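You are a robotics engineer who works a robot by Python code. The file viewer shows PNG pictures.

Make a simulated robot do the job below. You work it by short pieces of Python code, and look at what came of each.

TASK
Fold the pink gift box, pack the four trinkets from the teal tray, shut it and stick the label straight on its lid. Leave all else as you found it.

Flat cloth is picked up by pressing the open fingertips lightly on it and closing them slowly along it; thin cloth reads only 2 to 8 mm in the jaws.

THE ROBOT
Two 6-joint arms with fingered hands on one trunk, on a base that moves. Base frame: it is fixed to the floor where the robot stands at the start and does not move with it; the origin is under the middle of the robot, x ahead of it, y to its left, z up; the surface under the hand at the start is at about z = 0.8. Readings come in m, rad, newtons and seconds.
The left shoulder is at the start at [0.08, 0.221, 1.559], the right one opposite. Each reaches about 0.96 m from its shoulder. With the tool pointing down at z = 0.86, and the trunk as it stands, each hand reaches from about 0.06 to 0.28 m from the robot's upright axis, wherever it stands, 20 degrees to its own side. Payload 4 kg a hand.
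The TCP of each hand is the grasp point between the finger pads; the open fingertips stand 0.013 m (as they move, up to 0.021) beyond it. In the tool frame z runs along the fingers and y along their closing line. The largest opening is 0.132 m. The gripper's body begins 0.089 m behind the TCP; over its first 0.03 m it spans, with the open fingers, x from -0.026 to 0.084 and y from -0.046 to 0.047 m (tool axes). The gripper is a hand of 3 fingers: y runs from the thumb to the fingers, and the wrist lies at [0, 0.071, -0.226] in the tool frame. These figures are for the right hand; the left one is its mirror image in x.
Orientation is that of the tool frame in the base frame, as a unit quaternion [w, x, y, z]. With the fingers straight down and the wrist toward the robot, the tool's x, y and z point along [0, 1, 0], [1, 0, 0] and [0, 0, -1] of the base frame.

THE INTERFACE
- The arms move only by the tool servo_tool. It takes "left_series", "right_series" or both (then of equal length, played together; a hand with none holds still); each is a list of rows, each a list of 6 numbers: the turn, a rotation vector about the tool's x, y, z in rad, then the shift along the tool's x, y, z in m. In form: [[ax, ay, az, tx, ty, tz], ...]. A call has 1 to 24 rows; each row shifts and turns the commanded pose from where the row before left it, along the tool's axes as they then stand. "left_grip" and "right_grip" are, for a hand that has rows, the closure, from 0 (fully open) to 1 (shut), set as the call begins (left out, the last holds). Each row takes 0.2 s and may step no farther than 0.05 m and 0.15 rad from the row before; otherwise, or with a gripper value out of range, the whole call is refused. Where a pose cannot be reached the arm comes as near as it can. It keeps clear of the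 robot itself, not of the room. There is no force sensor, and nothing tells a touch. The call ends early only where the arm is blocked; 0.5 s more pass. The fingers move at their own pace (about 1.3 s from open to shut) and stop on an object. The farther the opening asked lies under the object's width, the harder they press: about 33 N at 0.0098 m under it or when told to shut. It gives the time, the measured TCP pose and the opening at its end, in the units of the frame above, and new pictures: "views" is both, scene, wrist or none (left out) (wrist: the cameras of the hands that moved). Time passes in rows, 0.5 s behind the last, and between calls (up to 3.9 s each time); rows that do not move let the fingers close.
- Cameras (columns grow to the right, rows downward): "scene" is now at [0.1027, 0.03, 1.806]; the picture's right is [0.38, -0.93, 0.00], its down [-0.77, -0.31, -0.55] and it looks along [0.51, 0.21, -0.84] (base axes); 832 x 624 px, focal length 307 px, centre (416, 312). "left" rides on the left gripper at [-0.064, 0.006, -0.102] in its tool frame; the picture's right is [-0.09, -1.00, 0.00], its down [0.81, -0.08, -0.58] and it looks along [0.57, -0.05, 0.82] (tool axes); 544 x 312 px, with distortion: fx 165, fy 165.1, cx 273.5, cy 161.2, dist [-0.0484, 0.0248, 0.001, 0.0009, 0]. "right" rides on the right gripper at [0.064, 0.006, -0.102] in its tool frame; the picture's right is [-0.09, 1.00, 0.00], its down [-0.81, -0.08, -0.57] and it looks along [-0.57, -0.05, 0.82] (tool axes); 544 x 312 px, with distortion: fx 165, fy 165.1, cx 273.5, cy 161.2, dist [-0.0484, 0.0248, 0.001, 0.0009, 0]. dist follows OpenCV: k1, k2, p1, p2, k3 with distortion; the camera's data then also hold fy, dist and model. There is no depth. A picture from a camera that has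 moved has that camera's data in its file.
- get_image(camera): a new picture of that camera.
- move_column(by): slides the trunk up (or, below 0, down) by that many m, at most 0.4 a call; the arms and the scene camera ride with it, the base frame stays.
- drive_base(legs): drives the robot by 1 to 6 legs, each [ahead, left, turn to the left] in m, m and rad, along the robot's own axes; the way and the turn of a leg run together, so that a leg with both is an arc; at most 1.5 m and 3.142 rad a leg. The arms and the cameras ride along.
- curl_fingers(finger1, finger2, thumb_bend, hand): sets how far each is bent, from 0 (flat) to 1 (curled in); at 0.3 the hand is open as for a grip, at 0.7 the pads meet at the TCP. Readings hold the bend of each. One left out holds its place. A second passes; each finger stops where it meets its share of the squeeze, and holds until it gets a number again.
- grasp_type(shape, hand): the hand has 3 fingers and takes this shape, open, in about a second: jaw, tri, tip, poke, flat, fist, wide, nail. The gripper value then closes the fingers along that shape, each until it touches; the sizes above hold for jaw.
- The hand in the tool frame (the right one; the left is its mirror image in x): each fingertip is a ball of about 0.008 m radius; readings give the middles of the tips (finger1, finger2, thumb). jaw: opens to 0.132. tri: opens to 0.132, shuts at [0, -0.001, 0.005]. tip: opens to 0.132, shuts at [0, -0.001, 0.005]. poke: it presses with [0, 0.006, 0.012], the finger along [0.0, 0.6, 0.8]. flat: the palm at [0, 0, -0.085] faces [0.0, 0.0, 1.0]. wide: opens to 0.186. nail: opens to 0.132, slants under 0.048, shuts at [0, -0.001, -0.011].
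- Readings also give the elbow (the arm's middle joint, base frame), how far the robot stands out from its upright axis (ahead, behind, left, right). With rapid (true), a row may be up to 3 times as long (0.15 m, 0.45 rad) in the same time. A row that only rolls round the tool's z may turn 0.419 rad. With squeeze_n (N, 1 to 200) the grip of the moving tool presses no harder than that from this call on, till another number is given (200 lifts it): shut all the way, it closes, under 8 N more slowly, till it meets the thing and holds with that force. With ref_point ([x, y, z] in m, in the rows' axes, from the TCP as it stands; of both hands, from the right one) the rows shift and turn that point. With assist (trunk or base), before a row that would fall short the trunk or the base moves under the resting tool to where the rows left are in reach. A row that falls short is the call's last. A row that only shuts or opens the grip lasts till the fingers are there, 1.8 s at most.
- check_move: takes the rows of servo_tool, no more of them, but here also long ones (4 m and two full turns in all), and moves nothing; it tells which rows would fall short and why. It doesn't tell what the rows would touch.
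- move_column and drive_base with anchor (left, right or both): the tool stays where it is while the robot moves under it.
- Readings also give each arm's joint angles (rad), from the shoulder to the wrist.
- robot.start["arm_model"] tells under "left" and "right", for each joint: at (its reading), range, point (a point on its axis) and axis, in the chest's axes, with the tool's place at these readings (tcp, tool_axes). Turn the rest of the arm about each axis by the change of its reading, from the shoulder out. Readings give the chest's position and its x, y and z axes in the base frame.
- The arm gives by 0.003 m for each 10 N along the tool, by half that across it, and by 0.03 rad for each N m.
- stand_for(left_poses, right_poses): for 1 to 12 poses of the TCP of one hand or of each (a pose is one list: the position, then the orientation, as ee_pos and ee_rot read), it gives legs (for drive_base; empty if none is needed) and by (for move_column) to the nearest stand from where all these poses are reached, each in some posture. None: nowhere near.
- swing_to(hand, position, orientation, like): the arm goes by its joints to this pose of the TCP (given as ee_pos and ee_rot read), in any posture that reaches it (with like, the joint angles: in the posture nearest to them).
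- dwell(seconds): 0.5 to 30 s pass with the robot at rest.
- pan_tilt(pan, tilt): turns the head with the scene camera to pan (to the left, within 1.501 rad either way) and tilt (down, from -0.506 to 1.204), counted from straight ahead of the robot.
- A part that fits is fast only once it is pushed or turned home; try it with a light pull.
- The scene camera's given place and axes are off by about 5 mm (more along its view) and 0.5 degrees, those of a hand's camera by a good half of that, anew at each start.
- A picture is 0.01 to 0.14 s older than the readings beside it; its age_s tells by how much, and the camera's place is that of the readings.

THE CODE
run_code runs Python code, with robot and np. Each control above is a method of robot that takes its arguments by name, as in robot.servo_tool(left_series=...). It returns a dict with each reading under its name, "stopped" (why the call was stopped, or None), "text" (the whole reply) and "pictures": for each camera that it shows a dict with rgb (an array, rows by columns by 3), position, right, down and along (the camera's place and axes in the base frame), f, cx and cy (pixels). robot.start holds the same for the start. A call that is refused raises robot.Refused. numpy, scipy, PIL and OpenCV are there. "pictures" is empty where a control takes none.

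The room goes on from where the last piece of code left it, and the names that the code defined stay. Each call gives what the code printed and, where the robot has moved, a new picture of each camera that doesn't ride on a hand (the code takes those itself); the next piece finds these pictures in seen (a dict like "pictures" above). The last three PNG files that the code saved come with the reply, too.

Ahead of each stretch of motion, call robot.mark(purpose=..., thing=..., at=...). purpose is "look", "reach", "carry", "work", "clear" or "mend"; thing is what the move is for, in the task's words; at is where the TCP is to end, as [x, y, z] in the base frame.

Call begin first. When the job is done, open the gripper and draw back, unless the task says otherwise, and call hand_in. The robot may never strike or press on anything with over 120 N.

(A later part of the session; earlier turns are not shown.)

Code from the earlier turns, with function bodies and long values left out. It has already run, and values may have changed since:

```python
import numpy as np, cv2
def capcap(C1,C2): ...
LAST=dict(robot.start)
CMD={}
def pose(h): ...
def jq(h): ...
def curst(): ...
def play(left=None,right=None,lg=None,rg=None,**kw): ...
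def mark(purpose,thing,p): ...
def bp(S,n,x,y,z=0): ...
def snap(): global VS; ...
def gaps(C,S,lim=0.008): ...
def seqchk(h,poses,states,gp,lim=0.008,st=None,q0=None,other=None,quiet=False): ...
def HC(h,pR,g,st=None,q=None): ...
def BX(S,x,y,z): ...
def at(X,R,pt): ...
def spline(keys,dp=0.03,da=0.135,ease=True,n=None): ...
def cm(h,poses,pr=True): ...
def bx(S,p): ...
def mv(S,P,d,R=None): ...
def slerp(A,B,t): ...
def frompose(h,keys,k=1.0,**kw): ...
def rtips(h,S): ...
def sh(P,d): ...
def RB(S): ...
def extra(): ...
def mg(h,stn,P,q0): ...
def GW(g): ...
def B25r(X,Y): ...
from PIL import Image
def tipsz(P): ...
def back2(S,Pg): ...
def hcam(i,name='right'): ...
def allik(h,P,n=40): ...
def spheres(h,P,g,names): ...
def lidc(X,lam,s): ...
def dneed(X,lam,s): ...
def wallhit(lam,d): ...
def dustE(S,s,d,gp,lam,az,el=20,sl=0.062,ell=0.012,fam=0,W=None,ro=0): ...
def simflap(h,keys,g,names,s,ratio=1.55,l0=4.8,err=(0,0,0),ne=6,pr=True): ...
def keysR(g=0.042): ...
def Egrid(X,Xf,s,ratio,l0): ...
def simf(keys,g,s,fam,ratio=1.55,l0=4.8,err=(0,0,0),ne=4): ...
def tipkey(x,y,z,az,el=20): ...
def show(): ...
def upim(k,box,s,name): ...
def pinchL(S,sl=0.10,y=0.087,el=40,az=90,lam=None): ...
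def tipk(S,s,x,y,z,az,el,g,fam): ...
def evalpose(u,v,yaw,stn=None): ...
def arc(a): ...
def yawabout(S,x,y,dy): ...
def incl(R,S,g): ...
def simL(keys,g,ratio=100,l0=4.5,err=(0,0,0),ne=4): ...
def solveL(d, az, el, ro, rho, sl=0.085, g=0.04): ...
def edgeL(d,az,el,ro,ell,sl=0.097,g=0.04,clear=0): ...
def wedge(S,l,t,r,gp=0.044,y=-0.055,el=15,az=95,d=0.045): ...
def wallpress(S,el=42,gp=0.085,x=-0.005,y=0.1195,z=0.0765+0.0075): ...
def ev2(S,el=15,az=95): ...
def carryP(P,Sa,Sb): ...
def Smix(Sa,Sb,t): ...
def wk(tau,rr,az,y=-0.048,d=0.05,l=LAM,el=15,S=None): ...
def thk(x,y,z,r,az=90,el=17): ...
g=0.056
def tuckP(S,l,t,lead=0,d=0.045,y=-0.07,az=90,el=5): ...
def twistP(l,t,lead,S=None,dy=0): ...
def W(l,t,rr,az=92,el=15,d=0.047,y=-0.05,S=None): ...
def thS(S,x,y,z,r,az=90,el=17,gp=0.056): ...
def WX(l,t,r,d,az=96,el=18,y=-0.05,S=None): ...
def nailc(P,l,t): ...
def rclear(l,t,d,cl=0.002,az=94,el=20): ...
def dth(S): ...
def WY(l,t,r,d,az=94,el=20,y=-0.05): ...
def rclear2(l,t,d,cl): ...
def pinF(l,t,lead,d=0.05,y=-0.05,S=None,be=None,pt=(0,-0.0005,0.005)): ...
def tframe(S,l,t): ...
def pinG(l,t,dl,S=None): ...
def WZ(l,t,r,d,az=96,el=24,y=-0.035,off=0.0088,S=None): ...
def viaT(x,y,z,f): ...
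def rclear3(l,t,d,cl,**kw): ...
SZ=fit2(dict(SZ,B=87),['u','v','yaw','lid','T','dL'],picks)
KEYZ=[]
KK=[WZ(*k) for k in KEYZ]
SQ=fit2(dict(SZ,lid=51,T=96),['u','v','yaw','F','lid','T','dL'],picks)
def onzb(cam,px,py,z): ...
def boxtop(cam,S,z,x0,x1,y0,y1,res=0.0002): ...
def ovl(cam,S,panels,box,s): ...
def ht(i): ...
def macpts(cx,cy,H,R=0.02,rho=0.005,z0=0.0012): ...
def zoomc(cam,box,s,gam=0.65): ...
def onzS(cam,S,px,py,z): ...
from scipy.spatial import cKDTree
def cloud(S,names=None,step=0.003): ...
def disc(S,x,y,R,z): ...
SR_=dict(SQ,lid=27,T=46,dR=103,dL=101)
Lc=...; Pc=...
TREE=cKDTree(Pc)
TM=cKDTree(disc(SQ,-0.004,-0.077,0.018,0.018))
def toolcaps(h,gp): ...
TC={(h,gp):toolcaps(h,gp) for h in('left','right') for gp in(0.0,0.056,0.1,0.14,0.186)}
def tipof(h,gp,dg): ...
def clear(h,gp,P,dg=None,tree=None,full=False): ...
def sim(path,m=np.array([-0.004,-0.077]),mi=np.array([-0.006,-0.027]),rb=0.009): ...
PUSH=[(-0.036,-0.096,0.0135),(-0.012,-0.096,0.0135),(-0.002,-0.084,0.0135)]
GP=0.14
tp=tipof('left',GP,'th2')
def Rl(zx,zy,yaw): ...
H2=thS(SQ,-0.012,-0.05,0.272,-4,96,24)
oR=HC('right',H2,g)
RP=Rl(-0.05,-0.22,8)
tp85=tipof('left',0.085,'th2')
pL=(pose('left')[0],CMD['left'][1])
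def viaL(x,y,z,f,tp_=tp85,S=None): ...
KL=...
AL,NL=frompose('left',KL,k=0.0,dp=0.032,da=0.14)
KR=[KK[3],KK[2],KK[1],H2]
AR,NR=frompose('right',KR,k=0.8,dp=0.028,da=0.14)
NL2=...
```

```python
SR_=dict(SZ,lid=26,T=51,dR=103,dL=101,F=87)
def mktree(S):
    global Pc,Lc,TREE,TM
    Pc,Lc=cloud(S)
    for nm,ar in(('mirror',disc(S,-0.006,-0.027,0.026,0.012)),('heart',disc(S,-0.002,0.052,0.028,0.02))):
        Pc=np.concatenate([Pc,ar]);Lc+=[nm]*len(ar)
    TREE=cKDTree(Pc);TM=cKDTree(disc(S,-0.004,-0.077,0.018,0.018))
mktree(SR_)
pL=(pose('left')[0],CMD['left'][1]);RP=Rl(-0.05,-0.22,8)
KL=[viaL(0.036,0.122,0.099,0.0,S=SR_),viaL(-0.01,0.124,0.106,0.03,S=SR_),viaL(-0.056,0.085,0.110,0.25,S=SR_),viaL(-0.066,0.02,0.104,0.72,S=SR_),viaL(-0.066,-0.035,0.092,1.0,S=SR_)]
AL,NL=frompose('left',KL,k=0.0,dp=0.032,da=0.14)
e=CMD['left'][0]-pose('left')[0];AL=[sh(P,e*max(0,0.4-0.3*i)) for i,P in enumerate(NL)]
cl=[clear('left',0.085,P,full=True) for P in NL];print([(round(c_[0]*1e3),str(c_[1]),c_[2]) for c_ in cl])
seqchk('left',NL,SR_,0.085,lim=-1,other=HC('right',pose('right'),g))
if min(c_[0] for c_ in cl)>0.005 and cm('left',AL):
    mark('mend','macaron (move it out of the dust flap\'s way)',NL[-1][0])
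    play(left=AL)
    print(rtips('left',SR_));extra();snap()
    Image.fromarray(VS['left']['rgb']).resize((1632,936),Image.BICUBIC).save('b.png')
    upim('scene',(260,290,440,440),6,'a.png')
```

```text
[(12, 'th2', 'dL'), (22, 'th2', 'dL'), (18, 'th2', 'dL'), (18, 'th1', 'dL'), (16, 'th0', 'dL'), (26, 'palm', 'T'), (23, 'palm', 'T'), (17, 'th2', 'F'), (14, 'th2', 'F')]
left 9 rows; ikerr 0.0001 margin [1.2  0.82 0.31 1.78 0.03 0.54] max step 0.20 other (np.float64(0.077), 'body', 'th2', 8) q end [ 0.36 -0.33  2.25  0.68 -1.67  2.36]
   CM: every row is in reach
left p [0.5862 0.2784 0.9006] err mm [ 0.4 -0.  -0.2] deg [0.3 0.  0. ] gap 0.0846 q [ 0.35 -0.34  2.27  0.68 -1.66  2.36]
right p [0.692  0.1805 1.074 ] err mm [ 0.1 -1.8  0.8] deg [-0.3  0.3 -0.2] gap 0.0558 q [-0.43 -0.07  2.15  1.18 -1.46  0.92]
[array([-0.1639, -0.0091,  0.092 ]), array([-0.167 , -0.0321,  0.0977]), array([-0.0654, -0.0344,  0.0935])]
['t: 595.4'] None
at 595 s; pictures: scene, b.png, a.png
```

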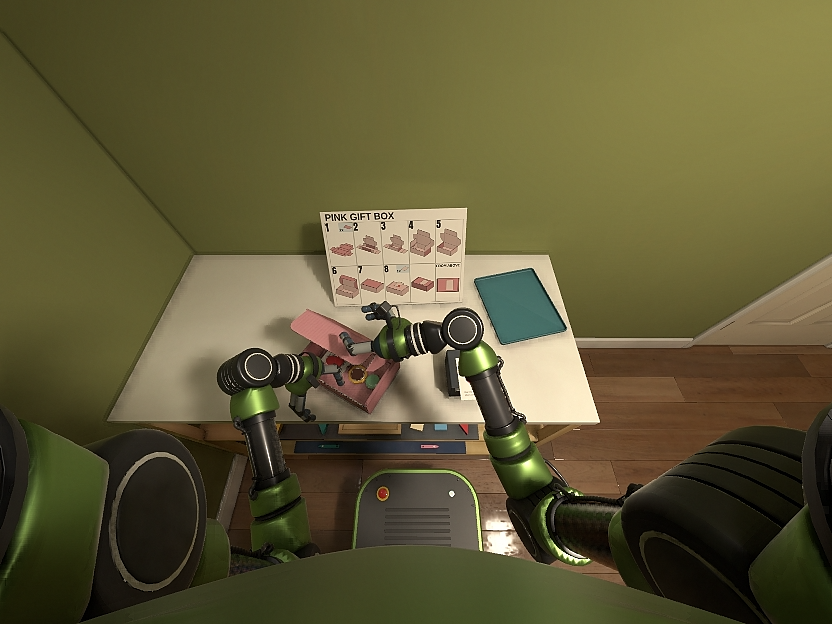

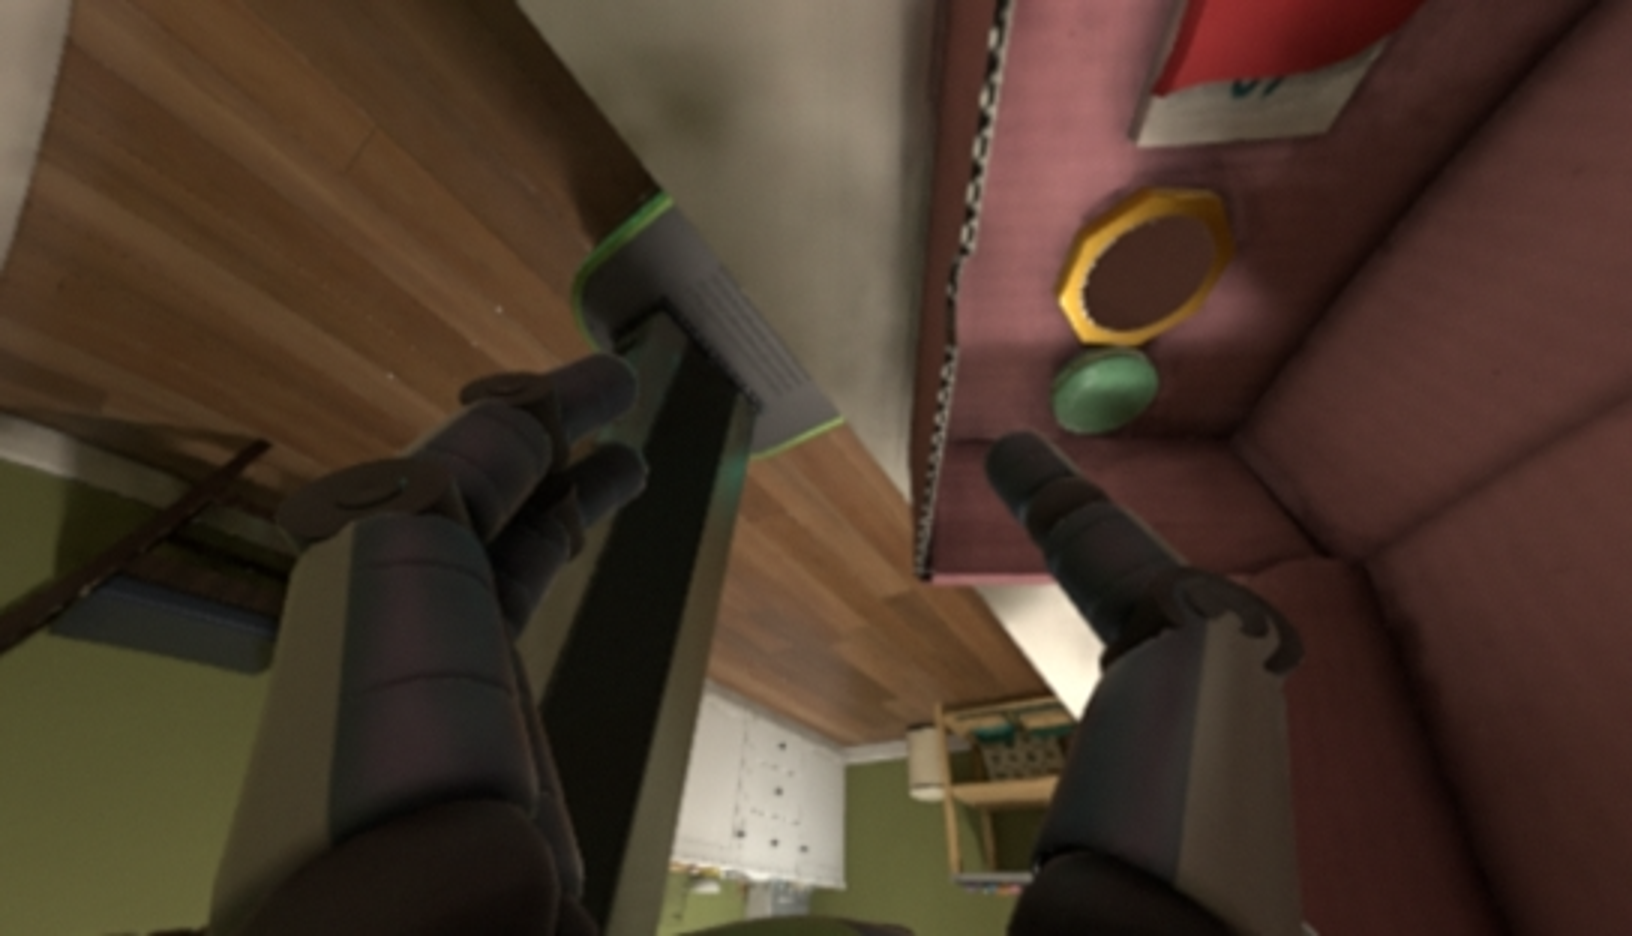

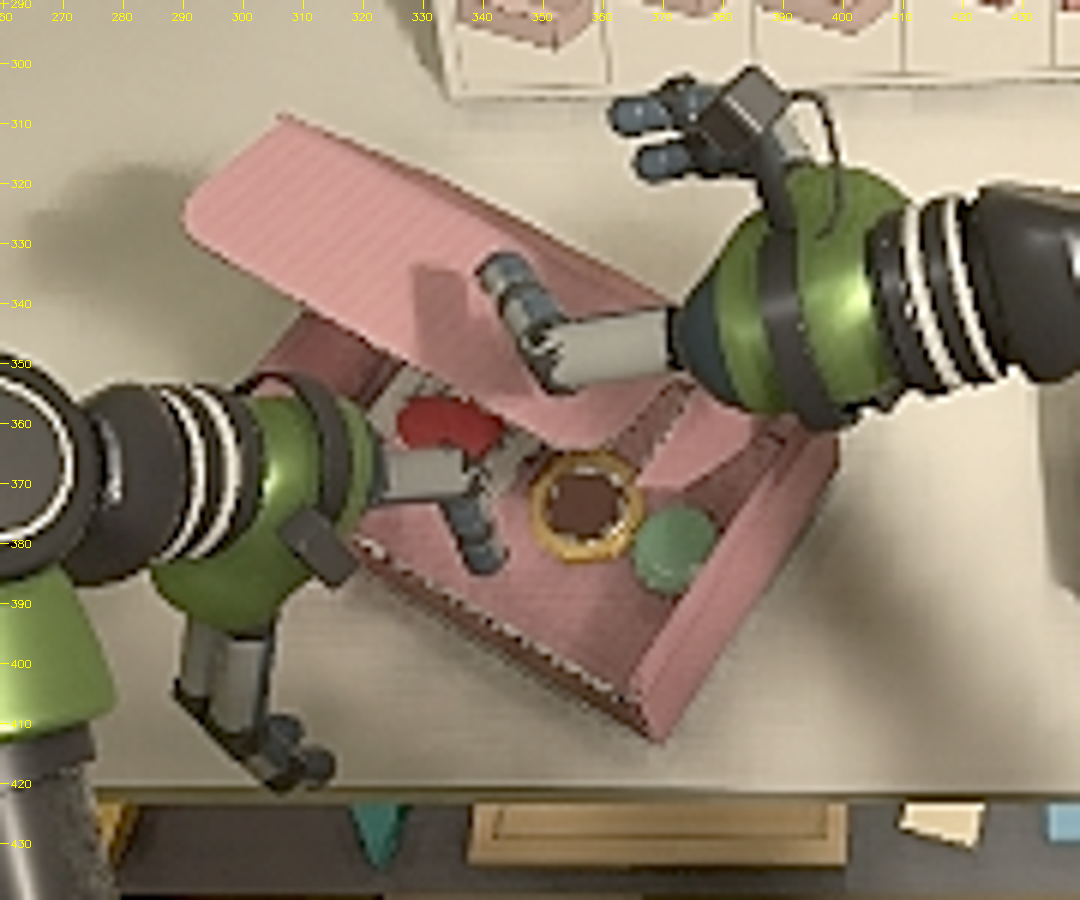

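```python
cl_=VS['left']
mc=onzS(cl_,SR_,368.3,130,0.013);print('mac',np.round(mc,4),'foot',np.round(onzS(cl_,SR_,380,146.3,0.0012),4),np.round(onzS(cl_,SR_,411,147,0.0012),4),'F top',np.round(onzS(cl_,SR_,307,192,0.0755),4))
off=np.array([mc[0]+0.004,mc[1]+0.077,0])*0.6
print(off)
PU=[at(BX(SR_,*(np.array(X)+off)),RP,tp) for X in PUSH]
keys=[at(BX(SR_,-0.042,-0.064,0.055),RP,tp),at(BX(SR_,-0.041,-0.091+off[1],0.027),RP,tp),PU[0]]
A1,N1=frompose('left',keys,k=1.0,dp=0.022)
e=A1[-1][0]-N1[-1][0]
N2=spline(PU,dp=0.010,ease=False)
N3=spline([PU[2],at(BX(SR_,-0.014,-0.080,0.022),RP,tp),at(BX(SR_,-0.040,-0.060,0.058),RP,tp),at(BX(SR_,-0.044,-0.035,0.090),RP,tp)],dp=0.025)
allN=N1+N2+N3
cl=[clear('left',GP,P,'th2',full=True) for P in allN];print([(round(c_[0]*1e3),str(c_[1]),c_[2]) for c_ in cl])
seqchk('left',allN,SR_,GP,lim=-1,other=HC('right',pose('right'),g))
AA=A1+[sh(P,e) for P in N2+[N2[-1]]+N3]
if np.linalg.norm(off)<0.005 and min(c_[0] for c_ in cl)>0.004 and cm('left',AA):
    mark('mend','macaron (move it out of the dust flap\'s way)',N3[-1][0])
    play(left=AA,lg=GW(GP))
    print(rtips('left',SR_));extra();snap()
    Image.fromarray(VS['left']['rgb']).resize((1632,936),Image.BICUBIC).save('b.png')
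    upim('scene',(260,290,440,440),6,'a.png')
```

```text
mac [ 0.0004 -0.0748  0.013 ] foot [ 0.0354 -0.1141  0.0012] [ 0.0807 -0.116   0.0012] F top [-0.0779 -0.1197  0.0755]
[0.0027 0.0013 0.    ]
[(30, 'palm', 'T'), (34, 'th1', 'F'), (27, 'th1', 'F'), (21, 'th0', 'F'), (14, 'th1', 'IR'), (12, 'th2', 'base'), (10, 'th1', 'IR'), (9, 'th1', 'IR'), (12, 'th2', 'base'), (12, 'th2', 'base'), (12, 'th2', 'base'), (18, 'th2', 'base'), (30, 'th2', 'mirror'), (33, 'th1', 'F'), (32, 'th1', 'F'), (34, 'th2', 'F'), (30, 'palm', 'T')]
left 17 rows; ikerr 0.0001 margin [1.48 0.68 0.32 2.17 0.33 0.6 ] max step 0.07 other (np.float64(0.062), 'wrist', 'th1', 10) q end [ 0.39 -0.34  2.25  0.69 -1.67  2.33]
   CM: left hand would fall short: row 3, 4 (row 3: the arm would meet the robot's body; short by 0.019 m and 0.0 rad; another posture of the arm reaches the last pose; with assist the robot looks for a place from which the rows are in reach)
at 595 s; pictures: scene
```

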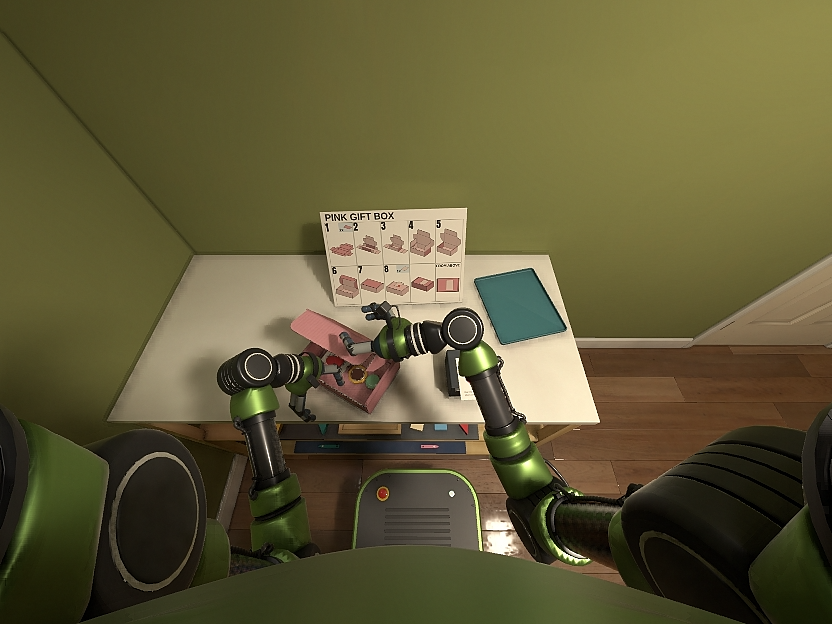

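```python
def plan_push(R,x0=-0.037):
    PU=[at(BX(SR_,*(np.array(X)+off)),R,tp) for X in PUSH]
    keys=[at(BX(SR_,x0,-0.064,0.055),R,tp),at(BX(SR_,x0+0.001,-0.091+off[1],0.027),R,tp),PU[0]]
    A1,N1=frompose('left',keys,k=1.0,dp=0.022);e=A1[-1][0]-N1[-1][0]
    N2=spline(PU,dp=0.010,ease=False)
    N3=spline([PU[2],at(BX(SR_,-0.012,-0.080,0.022),R,tp),at(BX(SR_,-0.034,-0.060,0.058),R,tp),at(BX(SR_,-0.042,-0.030,0.090),R,tp)],dp=0.025)
    allN=N1+N2+N3;cl=[clear('left',GP,P,'th2',full=True) for P in allN];c_=min(cl,key=lambda x:x[0])
    print('clear',round(c_[0]*1e3,1),c_[1],c_[2],end=' ')
    return A1+[sh(P,e) for P in N2+[N2[-1]]+N3],allN,c_[0]
for pr in[(-0.05,-0.22,8),(-0.08,-0.25,8),(-0.08,-0.25,14),(-0.10,-0.28,12)]:
    AA,allN,c0=plan_push(Rl(*pr));print(pr);cm('left',AA)
```

```text
clear 9.4 th1 IR (-0.05, -0.22, 8)
   CM: every row is in reach
clear 10.2 th1 IR (-0.08, -0.25, 8)
   CM: every row is in reach
clear 10.0 cam F (-0.08, -0.25, 14)
   CM: every row is in reach
clear 8.4 cam F (-0.1, -0.28, 12)
   CM: every row is in reach
at 595 s; pictures: scene
```

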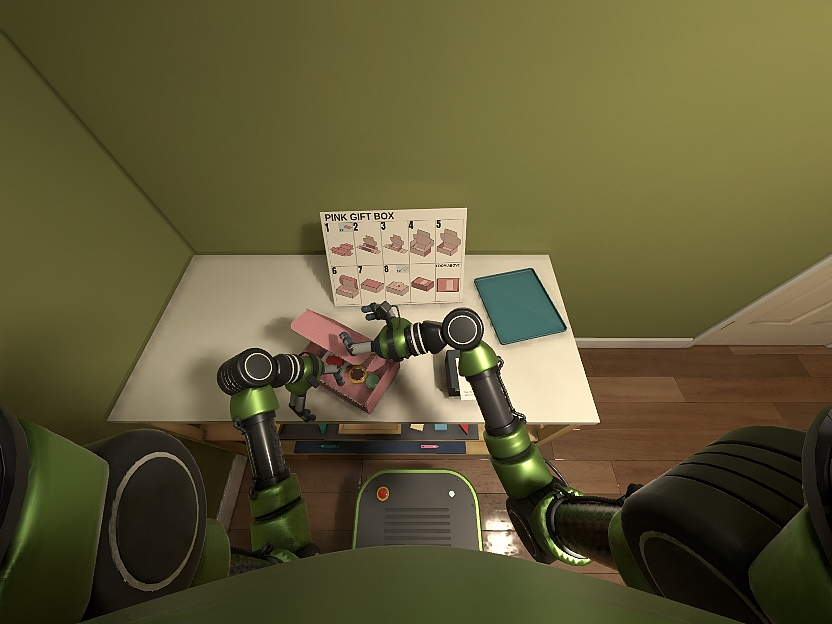

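```python
off=np.array([0.0025,0.0003,0]);RP=Rl(-0.08,-0.25,10)
AA,allN,c0=plan_push(RP)
if c0>0.006 and cm('left',AA):
    mark('mend','macaron (move it out of the dust flap\'s way)',allN[-1][0])
    play(left=AA,lg=GW(GP))
    print(rtips('left',SR_));extra();snap()
    Image.fromarray(VS['left']['rgb']).resize((1632,936),Image.BICUBIC).save('b.png')
    upim('scene',(260,290,440,440),6,'a.png')
```

```text
clear 9.2 th1 IR    CM: every row is in reach
left p [0.5896 0.2903 0.8998] err mm [0.7 0.6 1.2] deg [0.1 0.  0.1] gap 0.1389 q [ 0.39 -0.28  2.22  0.7  -1.75  2.34]
right p [0.6919 0.1805 1.074 ] err mm [-0.  -1.9  0.8] deg [-0.3  0.3 -0.2] gap 0.0558 q [-0.43 -0.07  2.15  1.18 -1.46  0.92]
[array([-0.1934,  0.0092,  0.0951]), array([-0.1978, -0.0128,  0.1014]), array([-0.0413, -0.0293,  0.0944])]
['t: 599.4'] None
at 599 s; pictures: scene, b.png, a.png
```

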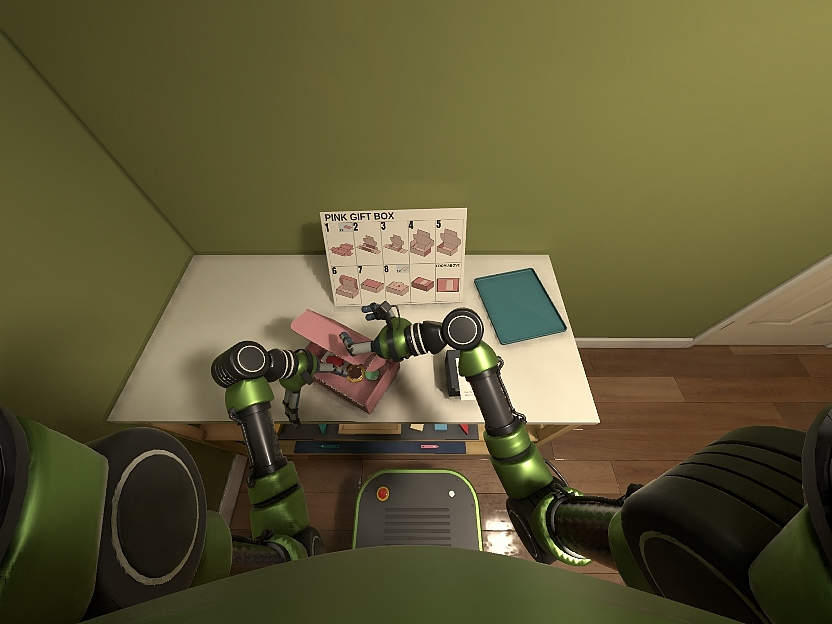

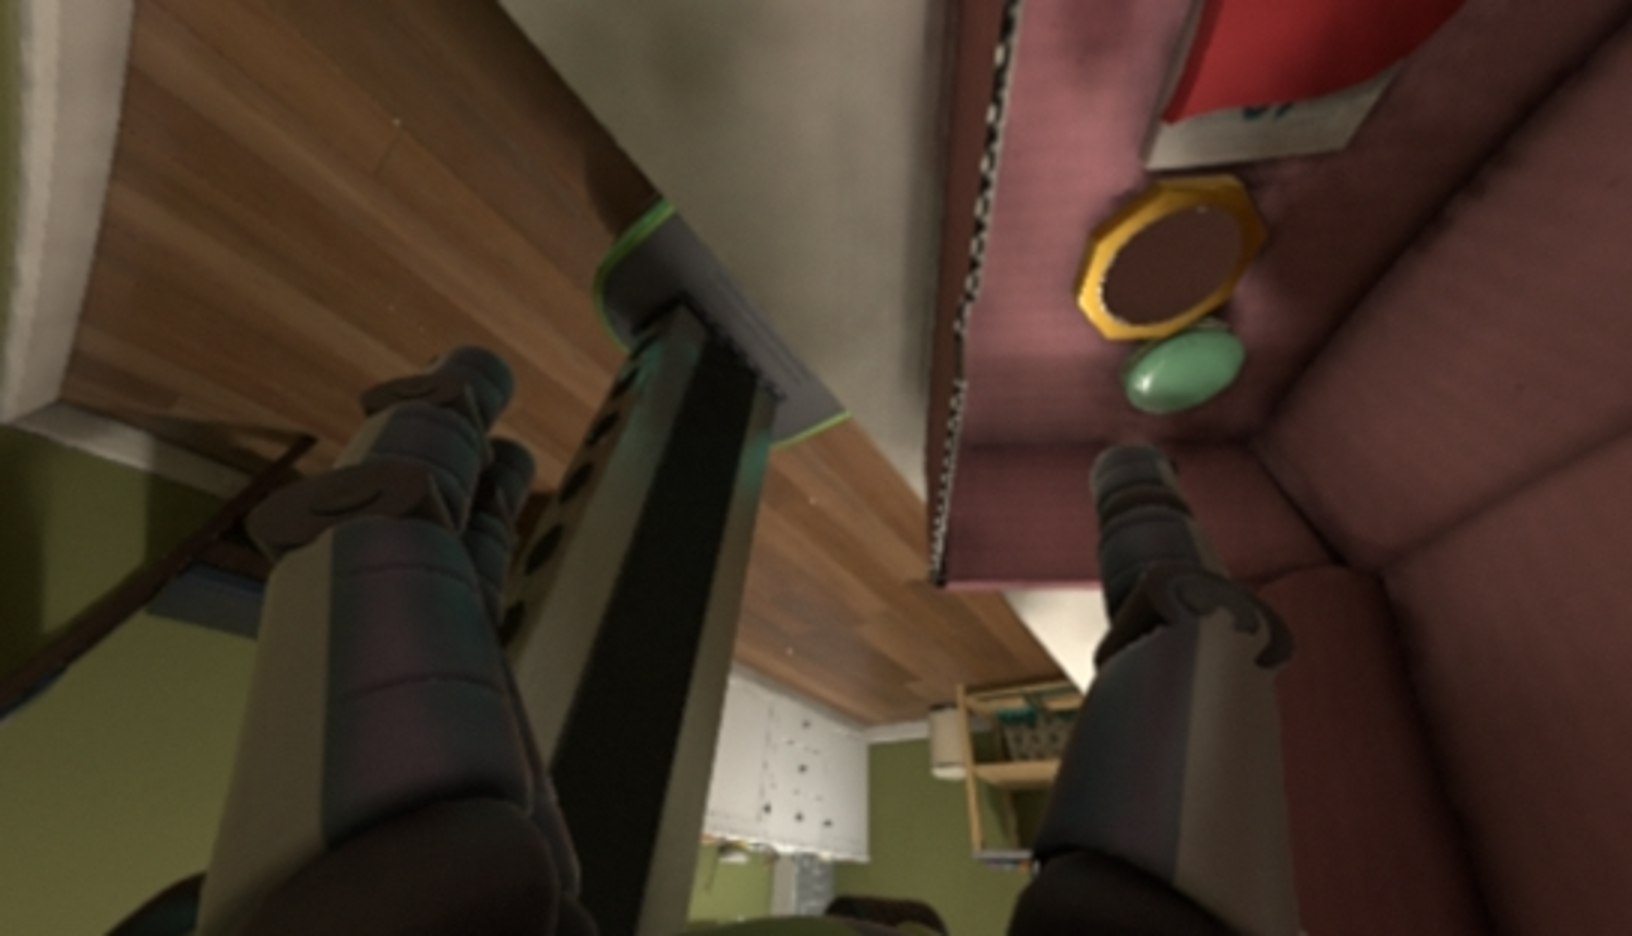

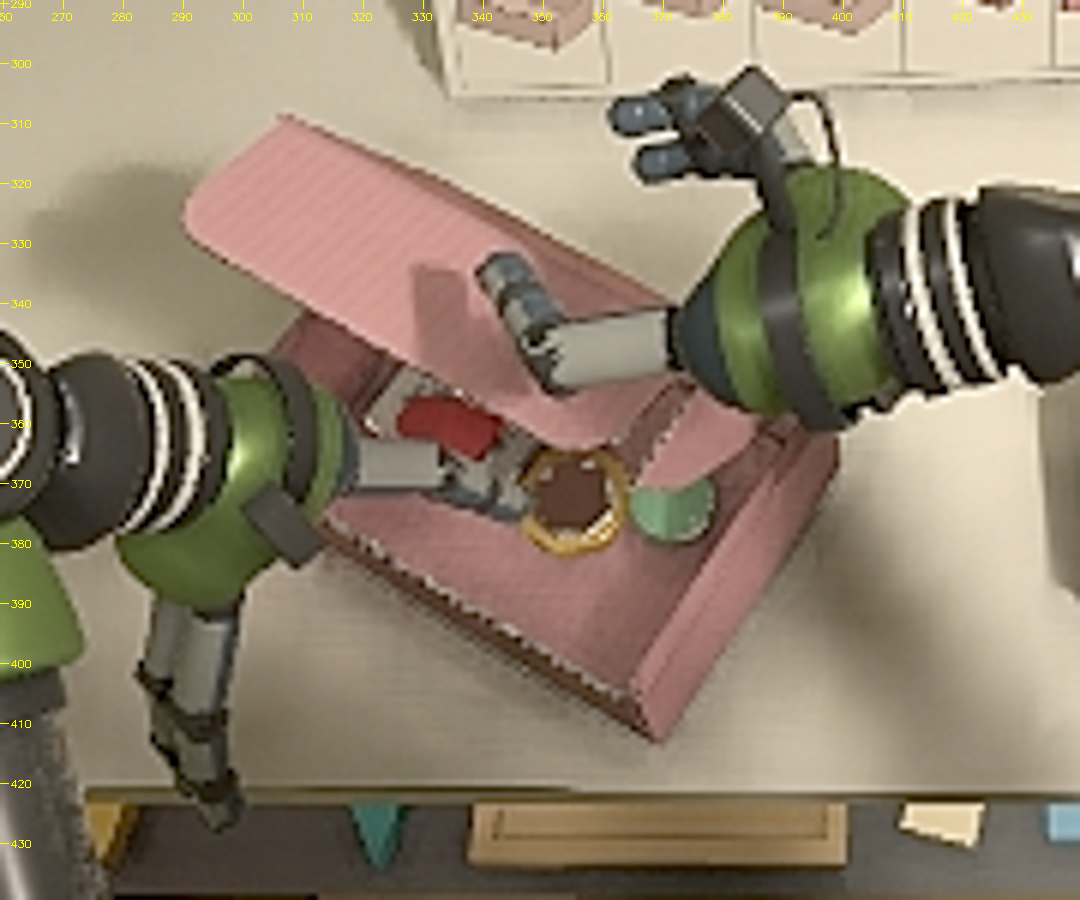

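```python
print('mac',np.round(onzS(VS['left'],SR_,394.5,122,0.012),4),np.round(onzS(VS['scene'],SR_,371.5,373.2,0.018),4))
PWc=wallpress(SR_,x=-0.010,y=0.1162,z=0.086)
pL=(pose('left')[0],CMD['left'][1])
def viaW(x,y,z,f): return at(BX(SR_,x,y,z),slerp(pL[1],PWc[1],f),tp85)
KL=[viaW(-0.064,0.025,0.102,0.2),viaW(-0.052,0.088,0.104,0.55),viaW(-0.008,0.122,0.102,0.9),viaW(0.036,0.1185,0.097,1.0),mv(SR_,PWc,[0,0,0.003])]
AL,NL=frompose('left',KL,k=0.0,dp=0.03,da=0.14)
AL=AL+[mv(SR_,PWc,[0,0,-0.003]),mv(SR_,PWc,[0,0,-0.0068])]
cl=[clear('left',0.085,P,full=True) for P in NL];print([(round(c_[0]*1e3),str(c_[1]),c_[2]) for c_ in cl])
seqchk('left',NL,SR_,0.085,lim=-1,other=HC('right',pose('right'),g))
if min(c_[0] for c_ in cl[:-1])>0.003 and cm('left',AL):
    mark('reach','left side wall of the gift box (hold it down)',AL[-1][0])
    play(left=AL,lg=GW(0.085))
    print(rtips('left',SR_));extra();snap()
    Image.fromarray(VS['right']['rgb']).resize((1632,936),Image.BICUBIC).save('b.png')
    upim('left',(150,30,420,312),3,'c.png')
    upim('scene',(260,290,440,440),6,'a.png')
```

```text
mac [ 0.0198 -0.0591  0.012 ] [ 0.0153 -0.0638  0.018 ]
[(16, 'th2', 'F'), (18, 'palm', 'T'), (21, 'palm', 'T'), (11, 'th0', 'dL'), (15, 'th1', 'dL'), (16, 'th2', 'dL'), (19, 'th2', 'tL'), (10, 'th2', 'dL'), (4, 'f12', 'SL')]
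left 9 rows; ikerr 0.0000 margin [1.23 0.93 0.4  1.78 0.05 0.56] max step 0.19 other (np.float64(0.094), 'body', 'th2', 0) q end [ 0.54  0.4   1.17  1.08 -1.81  2.42]
   CM: every row is in reach
left p [0.7549 0.3525 0.8869] err mm [ 1.7 -2.2  6.2] deg [ 0.2  0.3 -0.3] gap 0.0847 q [ 0.53  0.39  1.17  1.07 -1.81  2.42]
right p [0.6912 0.1797 1.0725] err mm [-0.6 -2.6 -0.7] deg [-0.3  0.1 -0.3] gap 0.0558 q [-0.43 -0.07  2.15  1.18 -1.46  0.92]
[array([-0.0549,  0.1316,  0.0696]), array([-0.0596,  0.116 ,  0.0871]), array([0.0449, 0.1152, 0.0871])]
['t: 602.0'] None
at 602 s; pictures: scene, b.png, c.png, a.png
```

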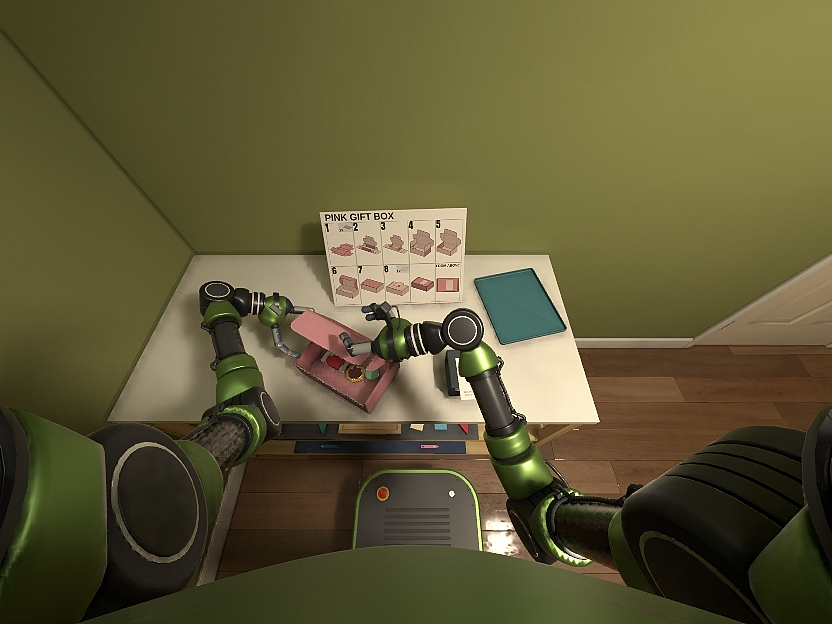

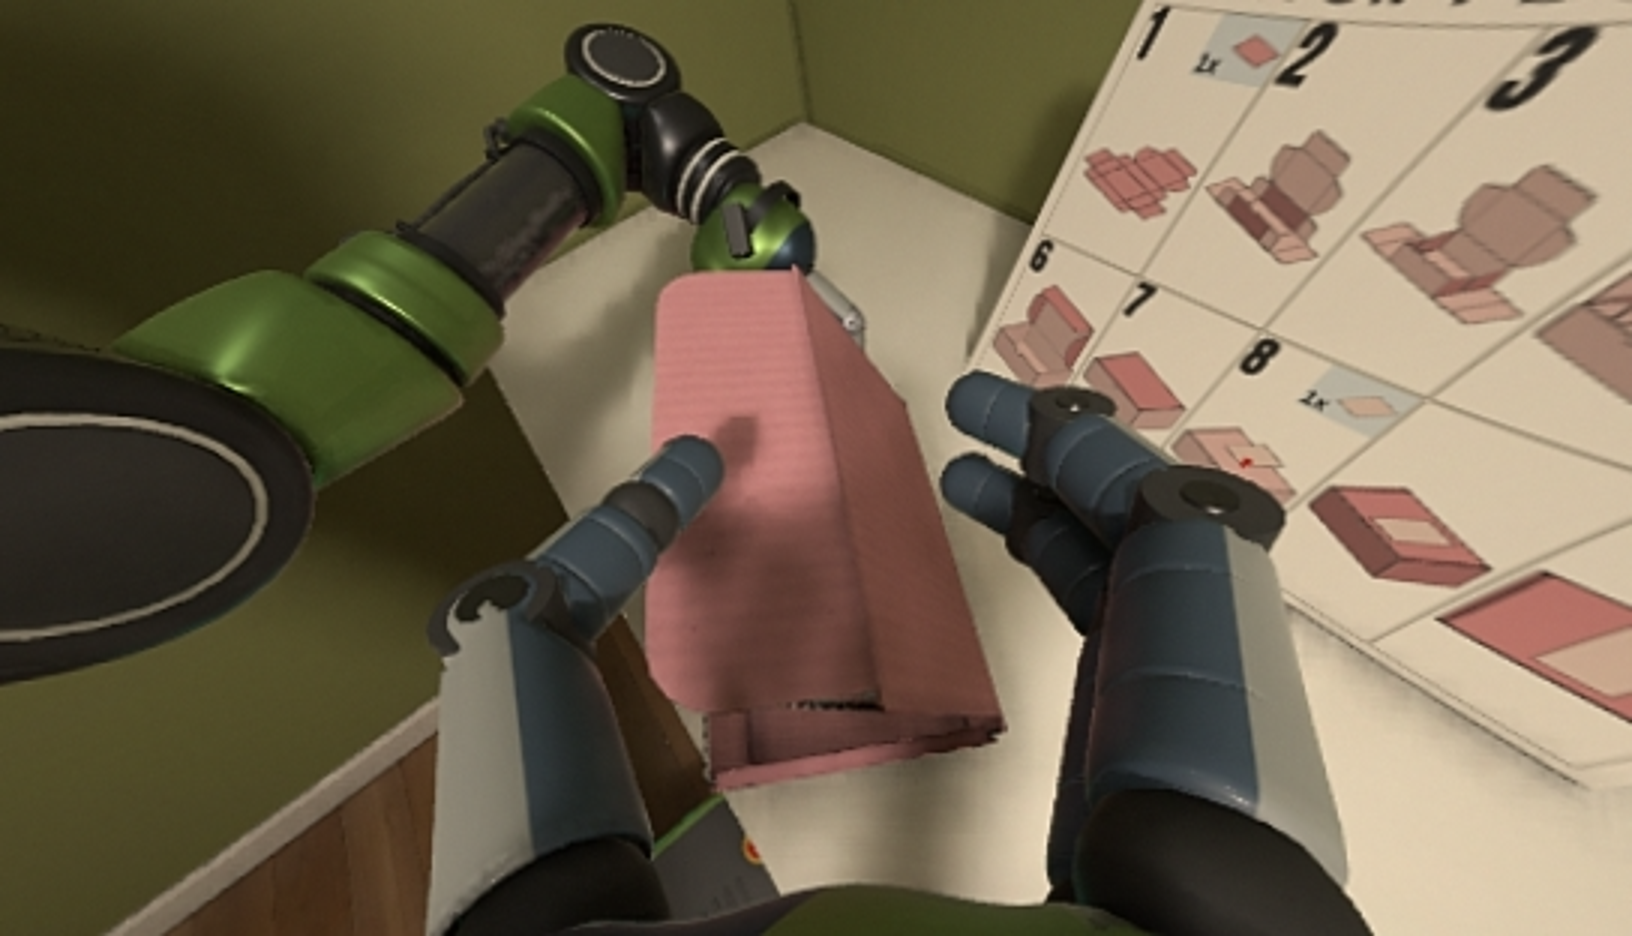

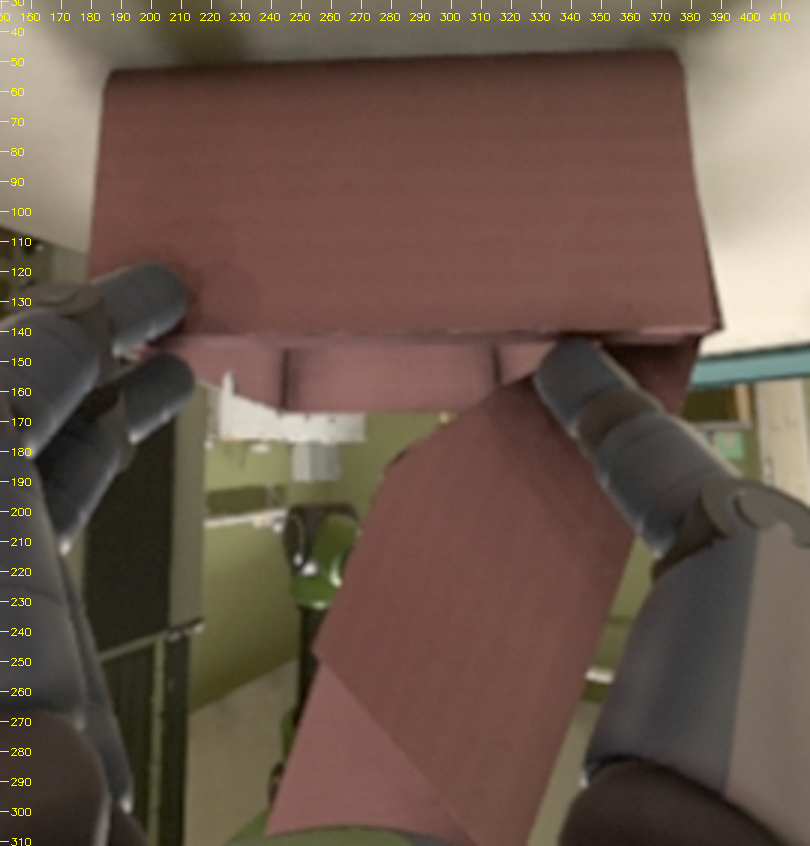

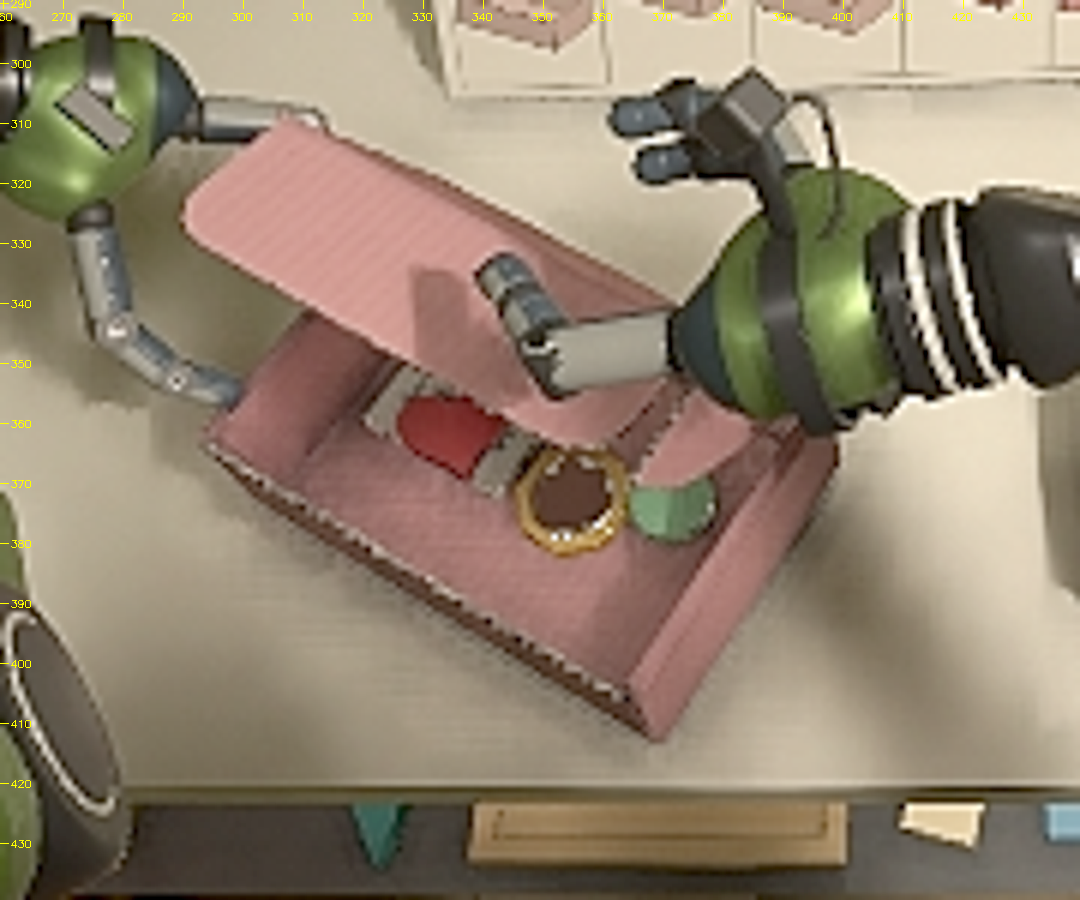

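```python
KEY2=[(25.5,51,-5,0.059),(38,58,9,0.0585),KEYZ[2],KEYZ[3],KEYZ[4],(54,105,22,0.046),(61,107,26,0.0445),(67,107,31,0.044),(71.5,106,36,0.044)]
KK2=[WZ(*k) for k in KEY2]
for k,P in list(zip(KEY2,KK2))[4:]:
    S_=dict(SZ,lid=k[0],T=k[1],F=87);G=gaps(HC('right',P,g),S_,0.006)
    print(k,{kk[0]+'-'+kk[1]:round(float(v)*1000,1) for kk,v in G.items()},'tip',np.round(bx(SZ,bp(S_,'T',0.3724,0)),4))
A,N=frompose('right',KK2,k=1.0,dp=0.015,da=0.12)
print(len(A))
if cm('right',A):
    mark('work','lid of the gift box (tuck it in)',N[-1][0])
    play(right=A)
print(LAST['right_fingertips'],rtips('right',SZ),rtips('left',SZ))
extra()
snap()
Image.fromarray(VS['right']['rgb']).resize((1632,936),Image.BICUBIC).save('b.png')
upim('left',(150,30,420,312),3,'c.png')
upim('scene',(260,290,440,440),6,'a.png')
```

```text
(51, 96, 24.0, 0.05) {'f22-lid': -0.3, 'th2-T': -3.1} tip [-0.0717  0.      0.1192]
(54, 105, 22, 0.046) {'f22-lid': -0.1, 'th2-T': -3.2} tip [-0.0642 -0.      0.1059]
(61, 107, 26, 0.0445) {'f22-lid': -0.9, 'th2-T': -3.3} tip [-0.0645 -0.      0.0873]
(67, 107, 31, 0.044) {'f22-lid': -1.3, 'th2-T': -3.3} tip [-0.065 -0.     0.072]
(71.5, 106, 36, 0.044) {'f22-lid': -0.9, 'th1-F': 2.8, 'th2-F': 3.9, 'th2-T': -3.3} tip [-0.0656  0.      0.0607]
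15
   CM: every row is in reach
left p [0.755  0.3544 0.8863] err mm [ 1.8 -0.4  5.6] deg [ 0.1  0.7 -0.2] gap 0.0794 q [ 0.53  0.4   1.16  1.07 -1.81  2.43]
right p [0.6416 0.2289 0.9139] err mm [ 0.6 -2.1  1.9] deg [0.1 0.2 0.1] gap 0.0572 q [-0.86 -0.25  1.88  0.58 -0.85  0.5 ]
[[0.0117, 0.0366, 0.005], [-0.0122, 0.0372, 0.0068], [-0.0002, -0.0373, 0.0033]] [array([-0.0173, -0.036 ,  0.1413]), array([-0.0043, -0.0441,  0.1228]), array([-0.0716, -0.0346,  0.0897])] [array([-0.0542,  0.1321,  0.0692]), array([-0.0585,  0.1159,  0.0868]), array([0.0394, 0.1169, 0.0857])]
['t: 605.6'] None
at 606 s; pictures: scene, b.png, c.png, a.png
```

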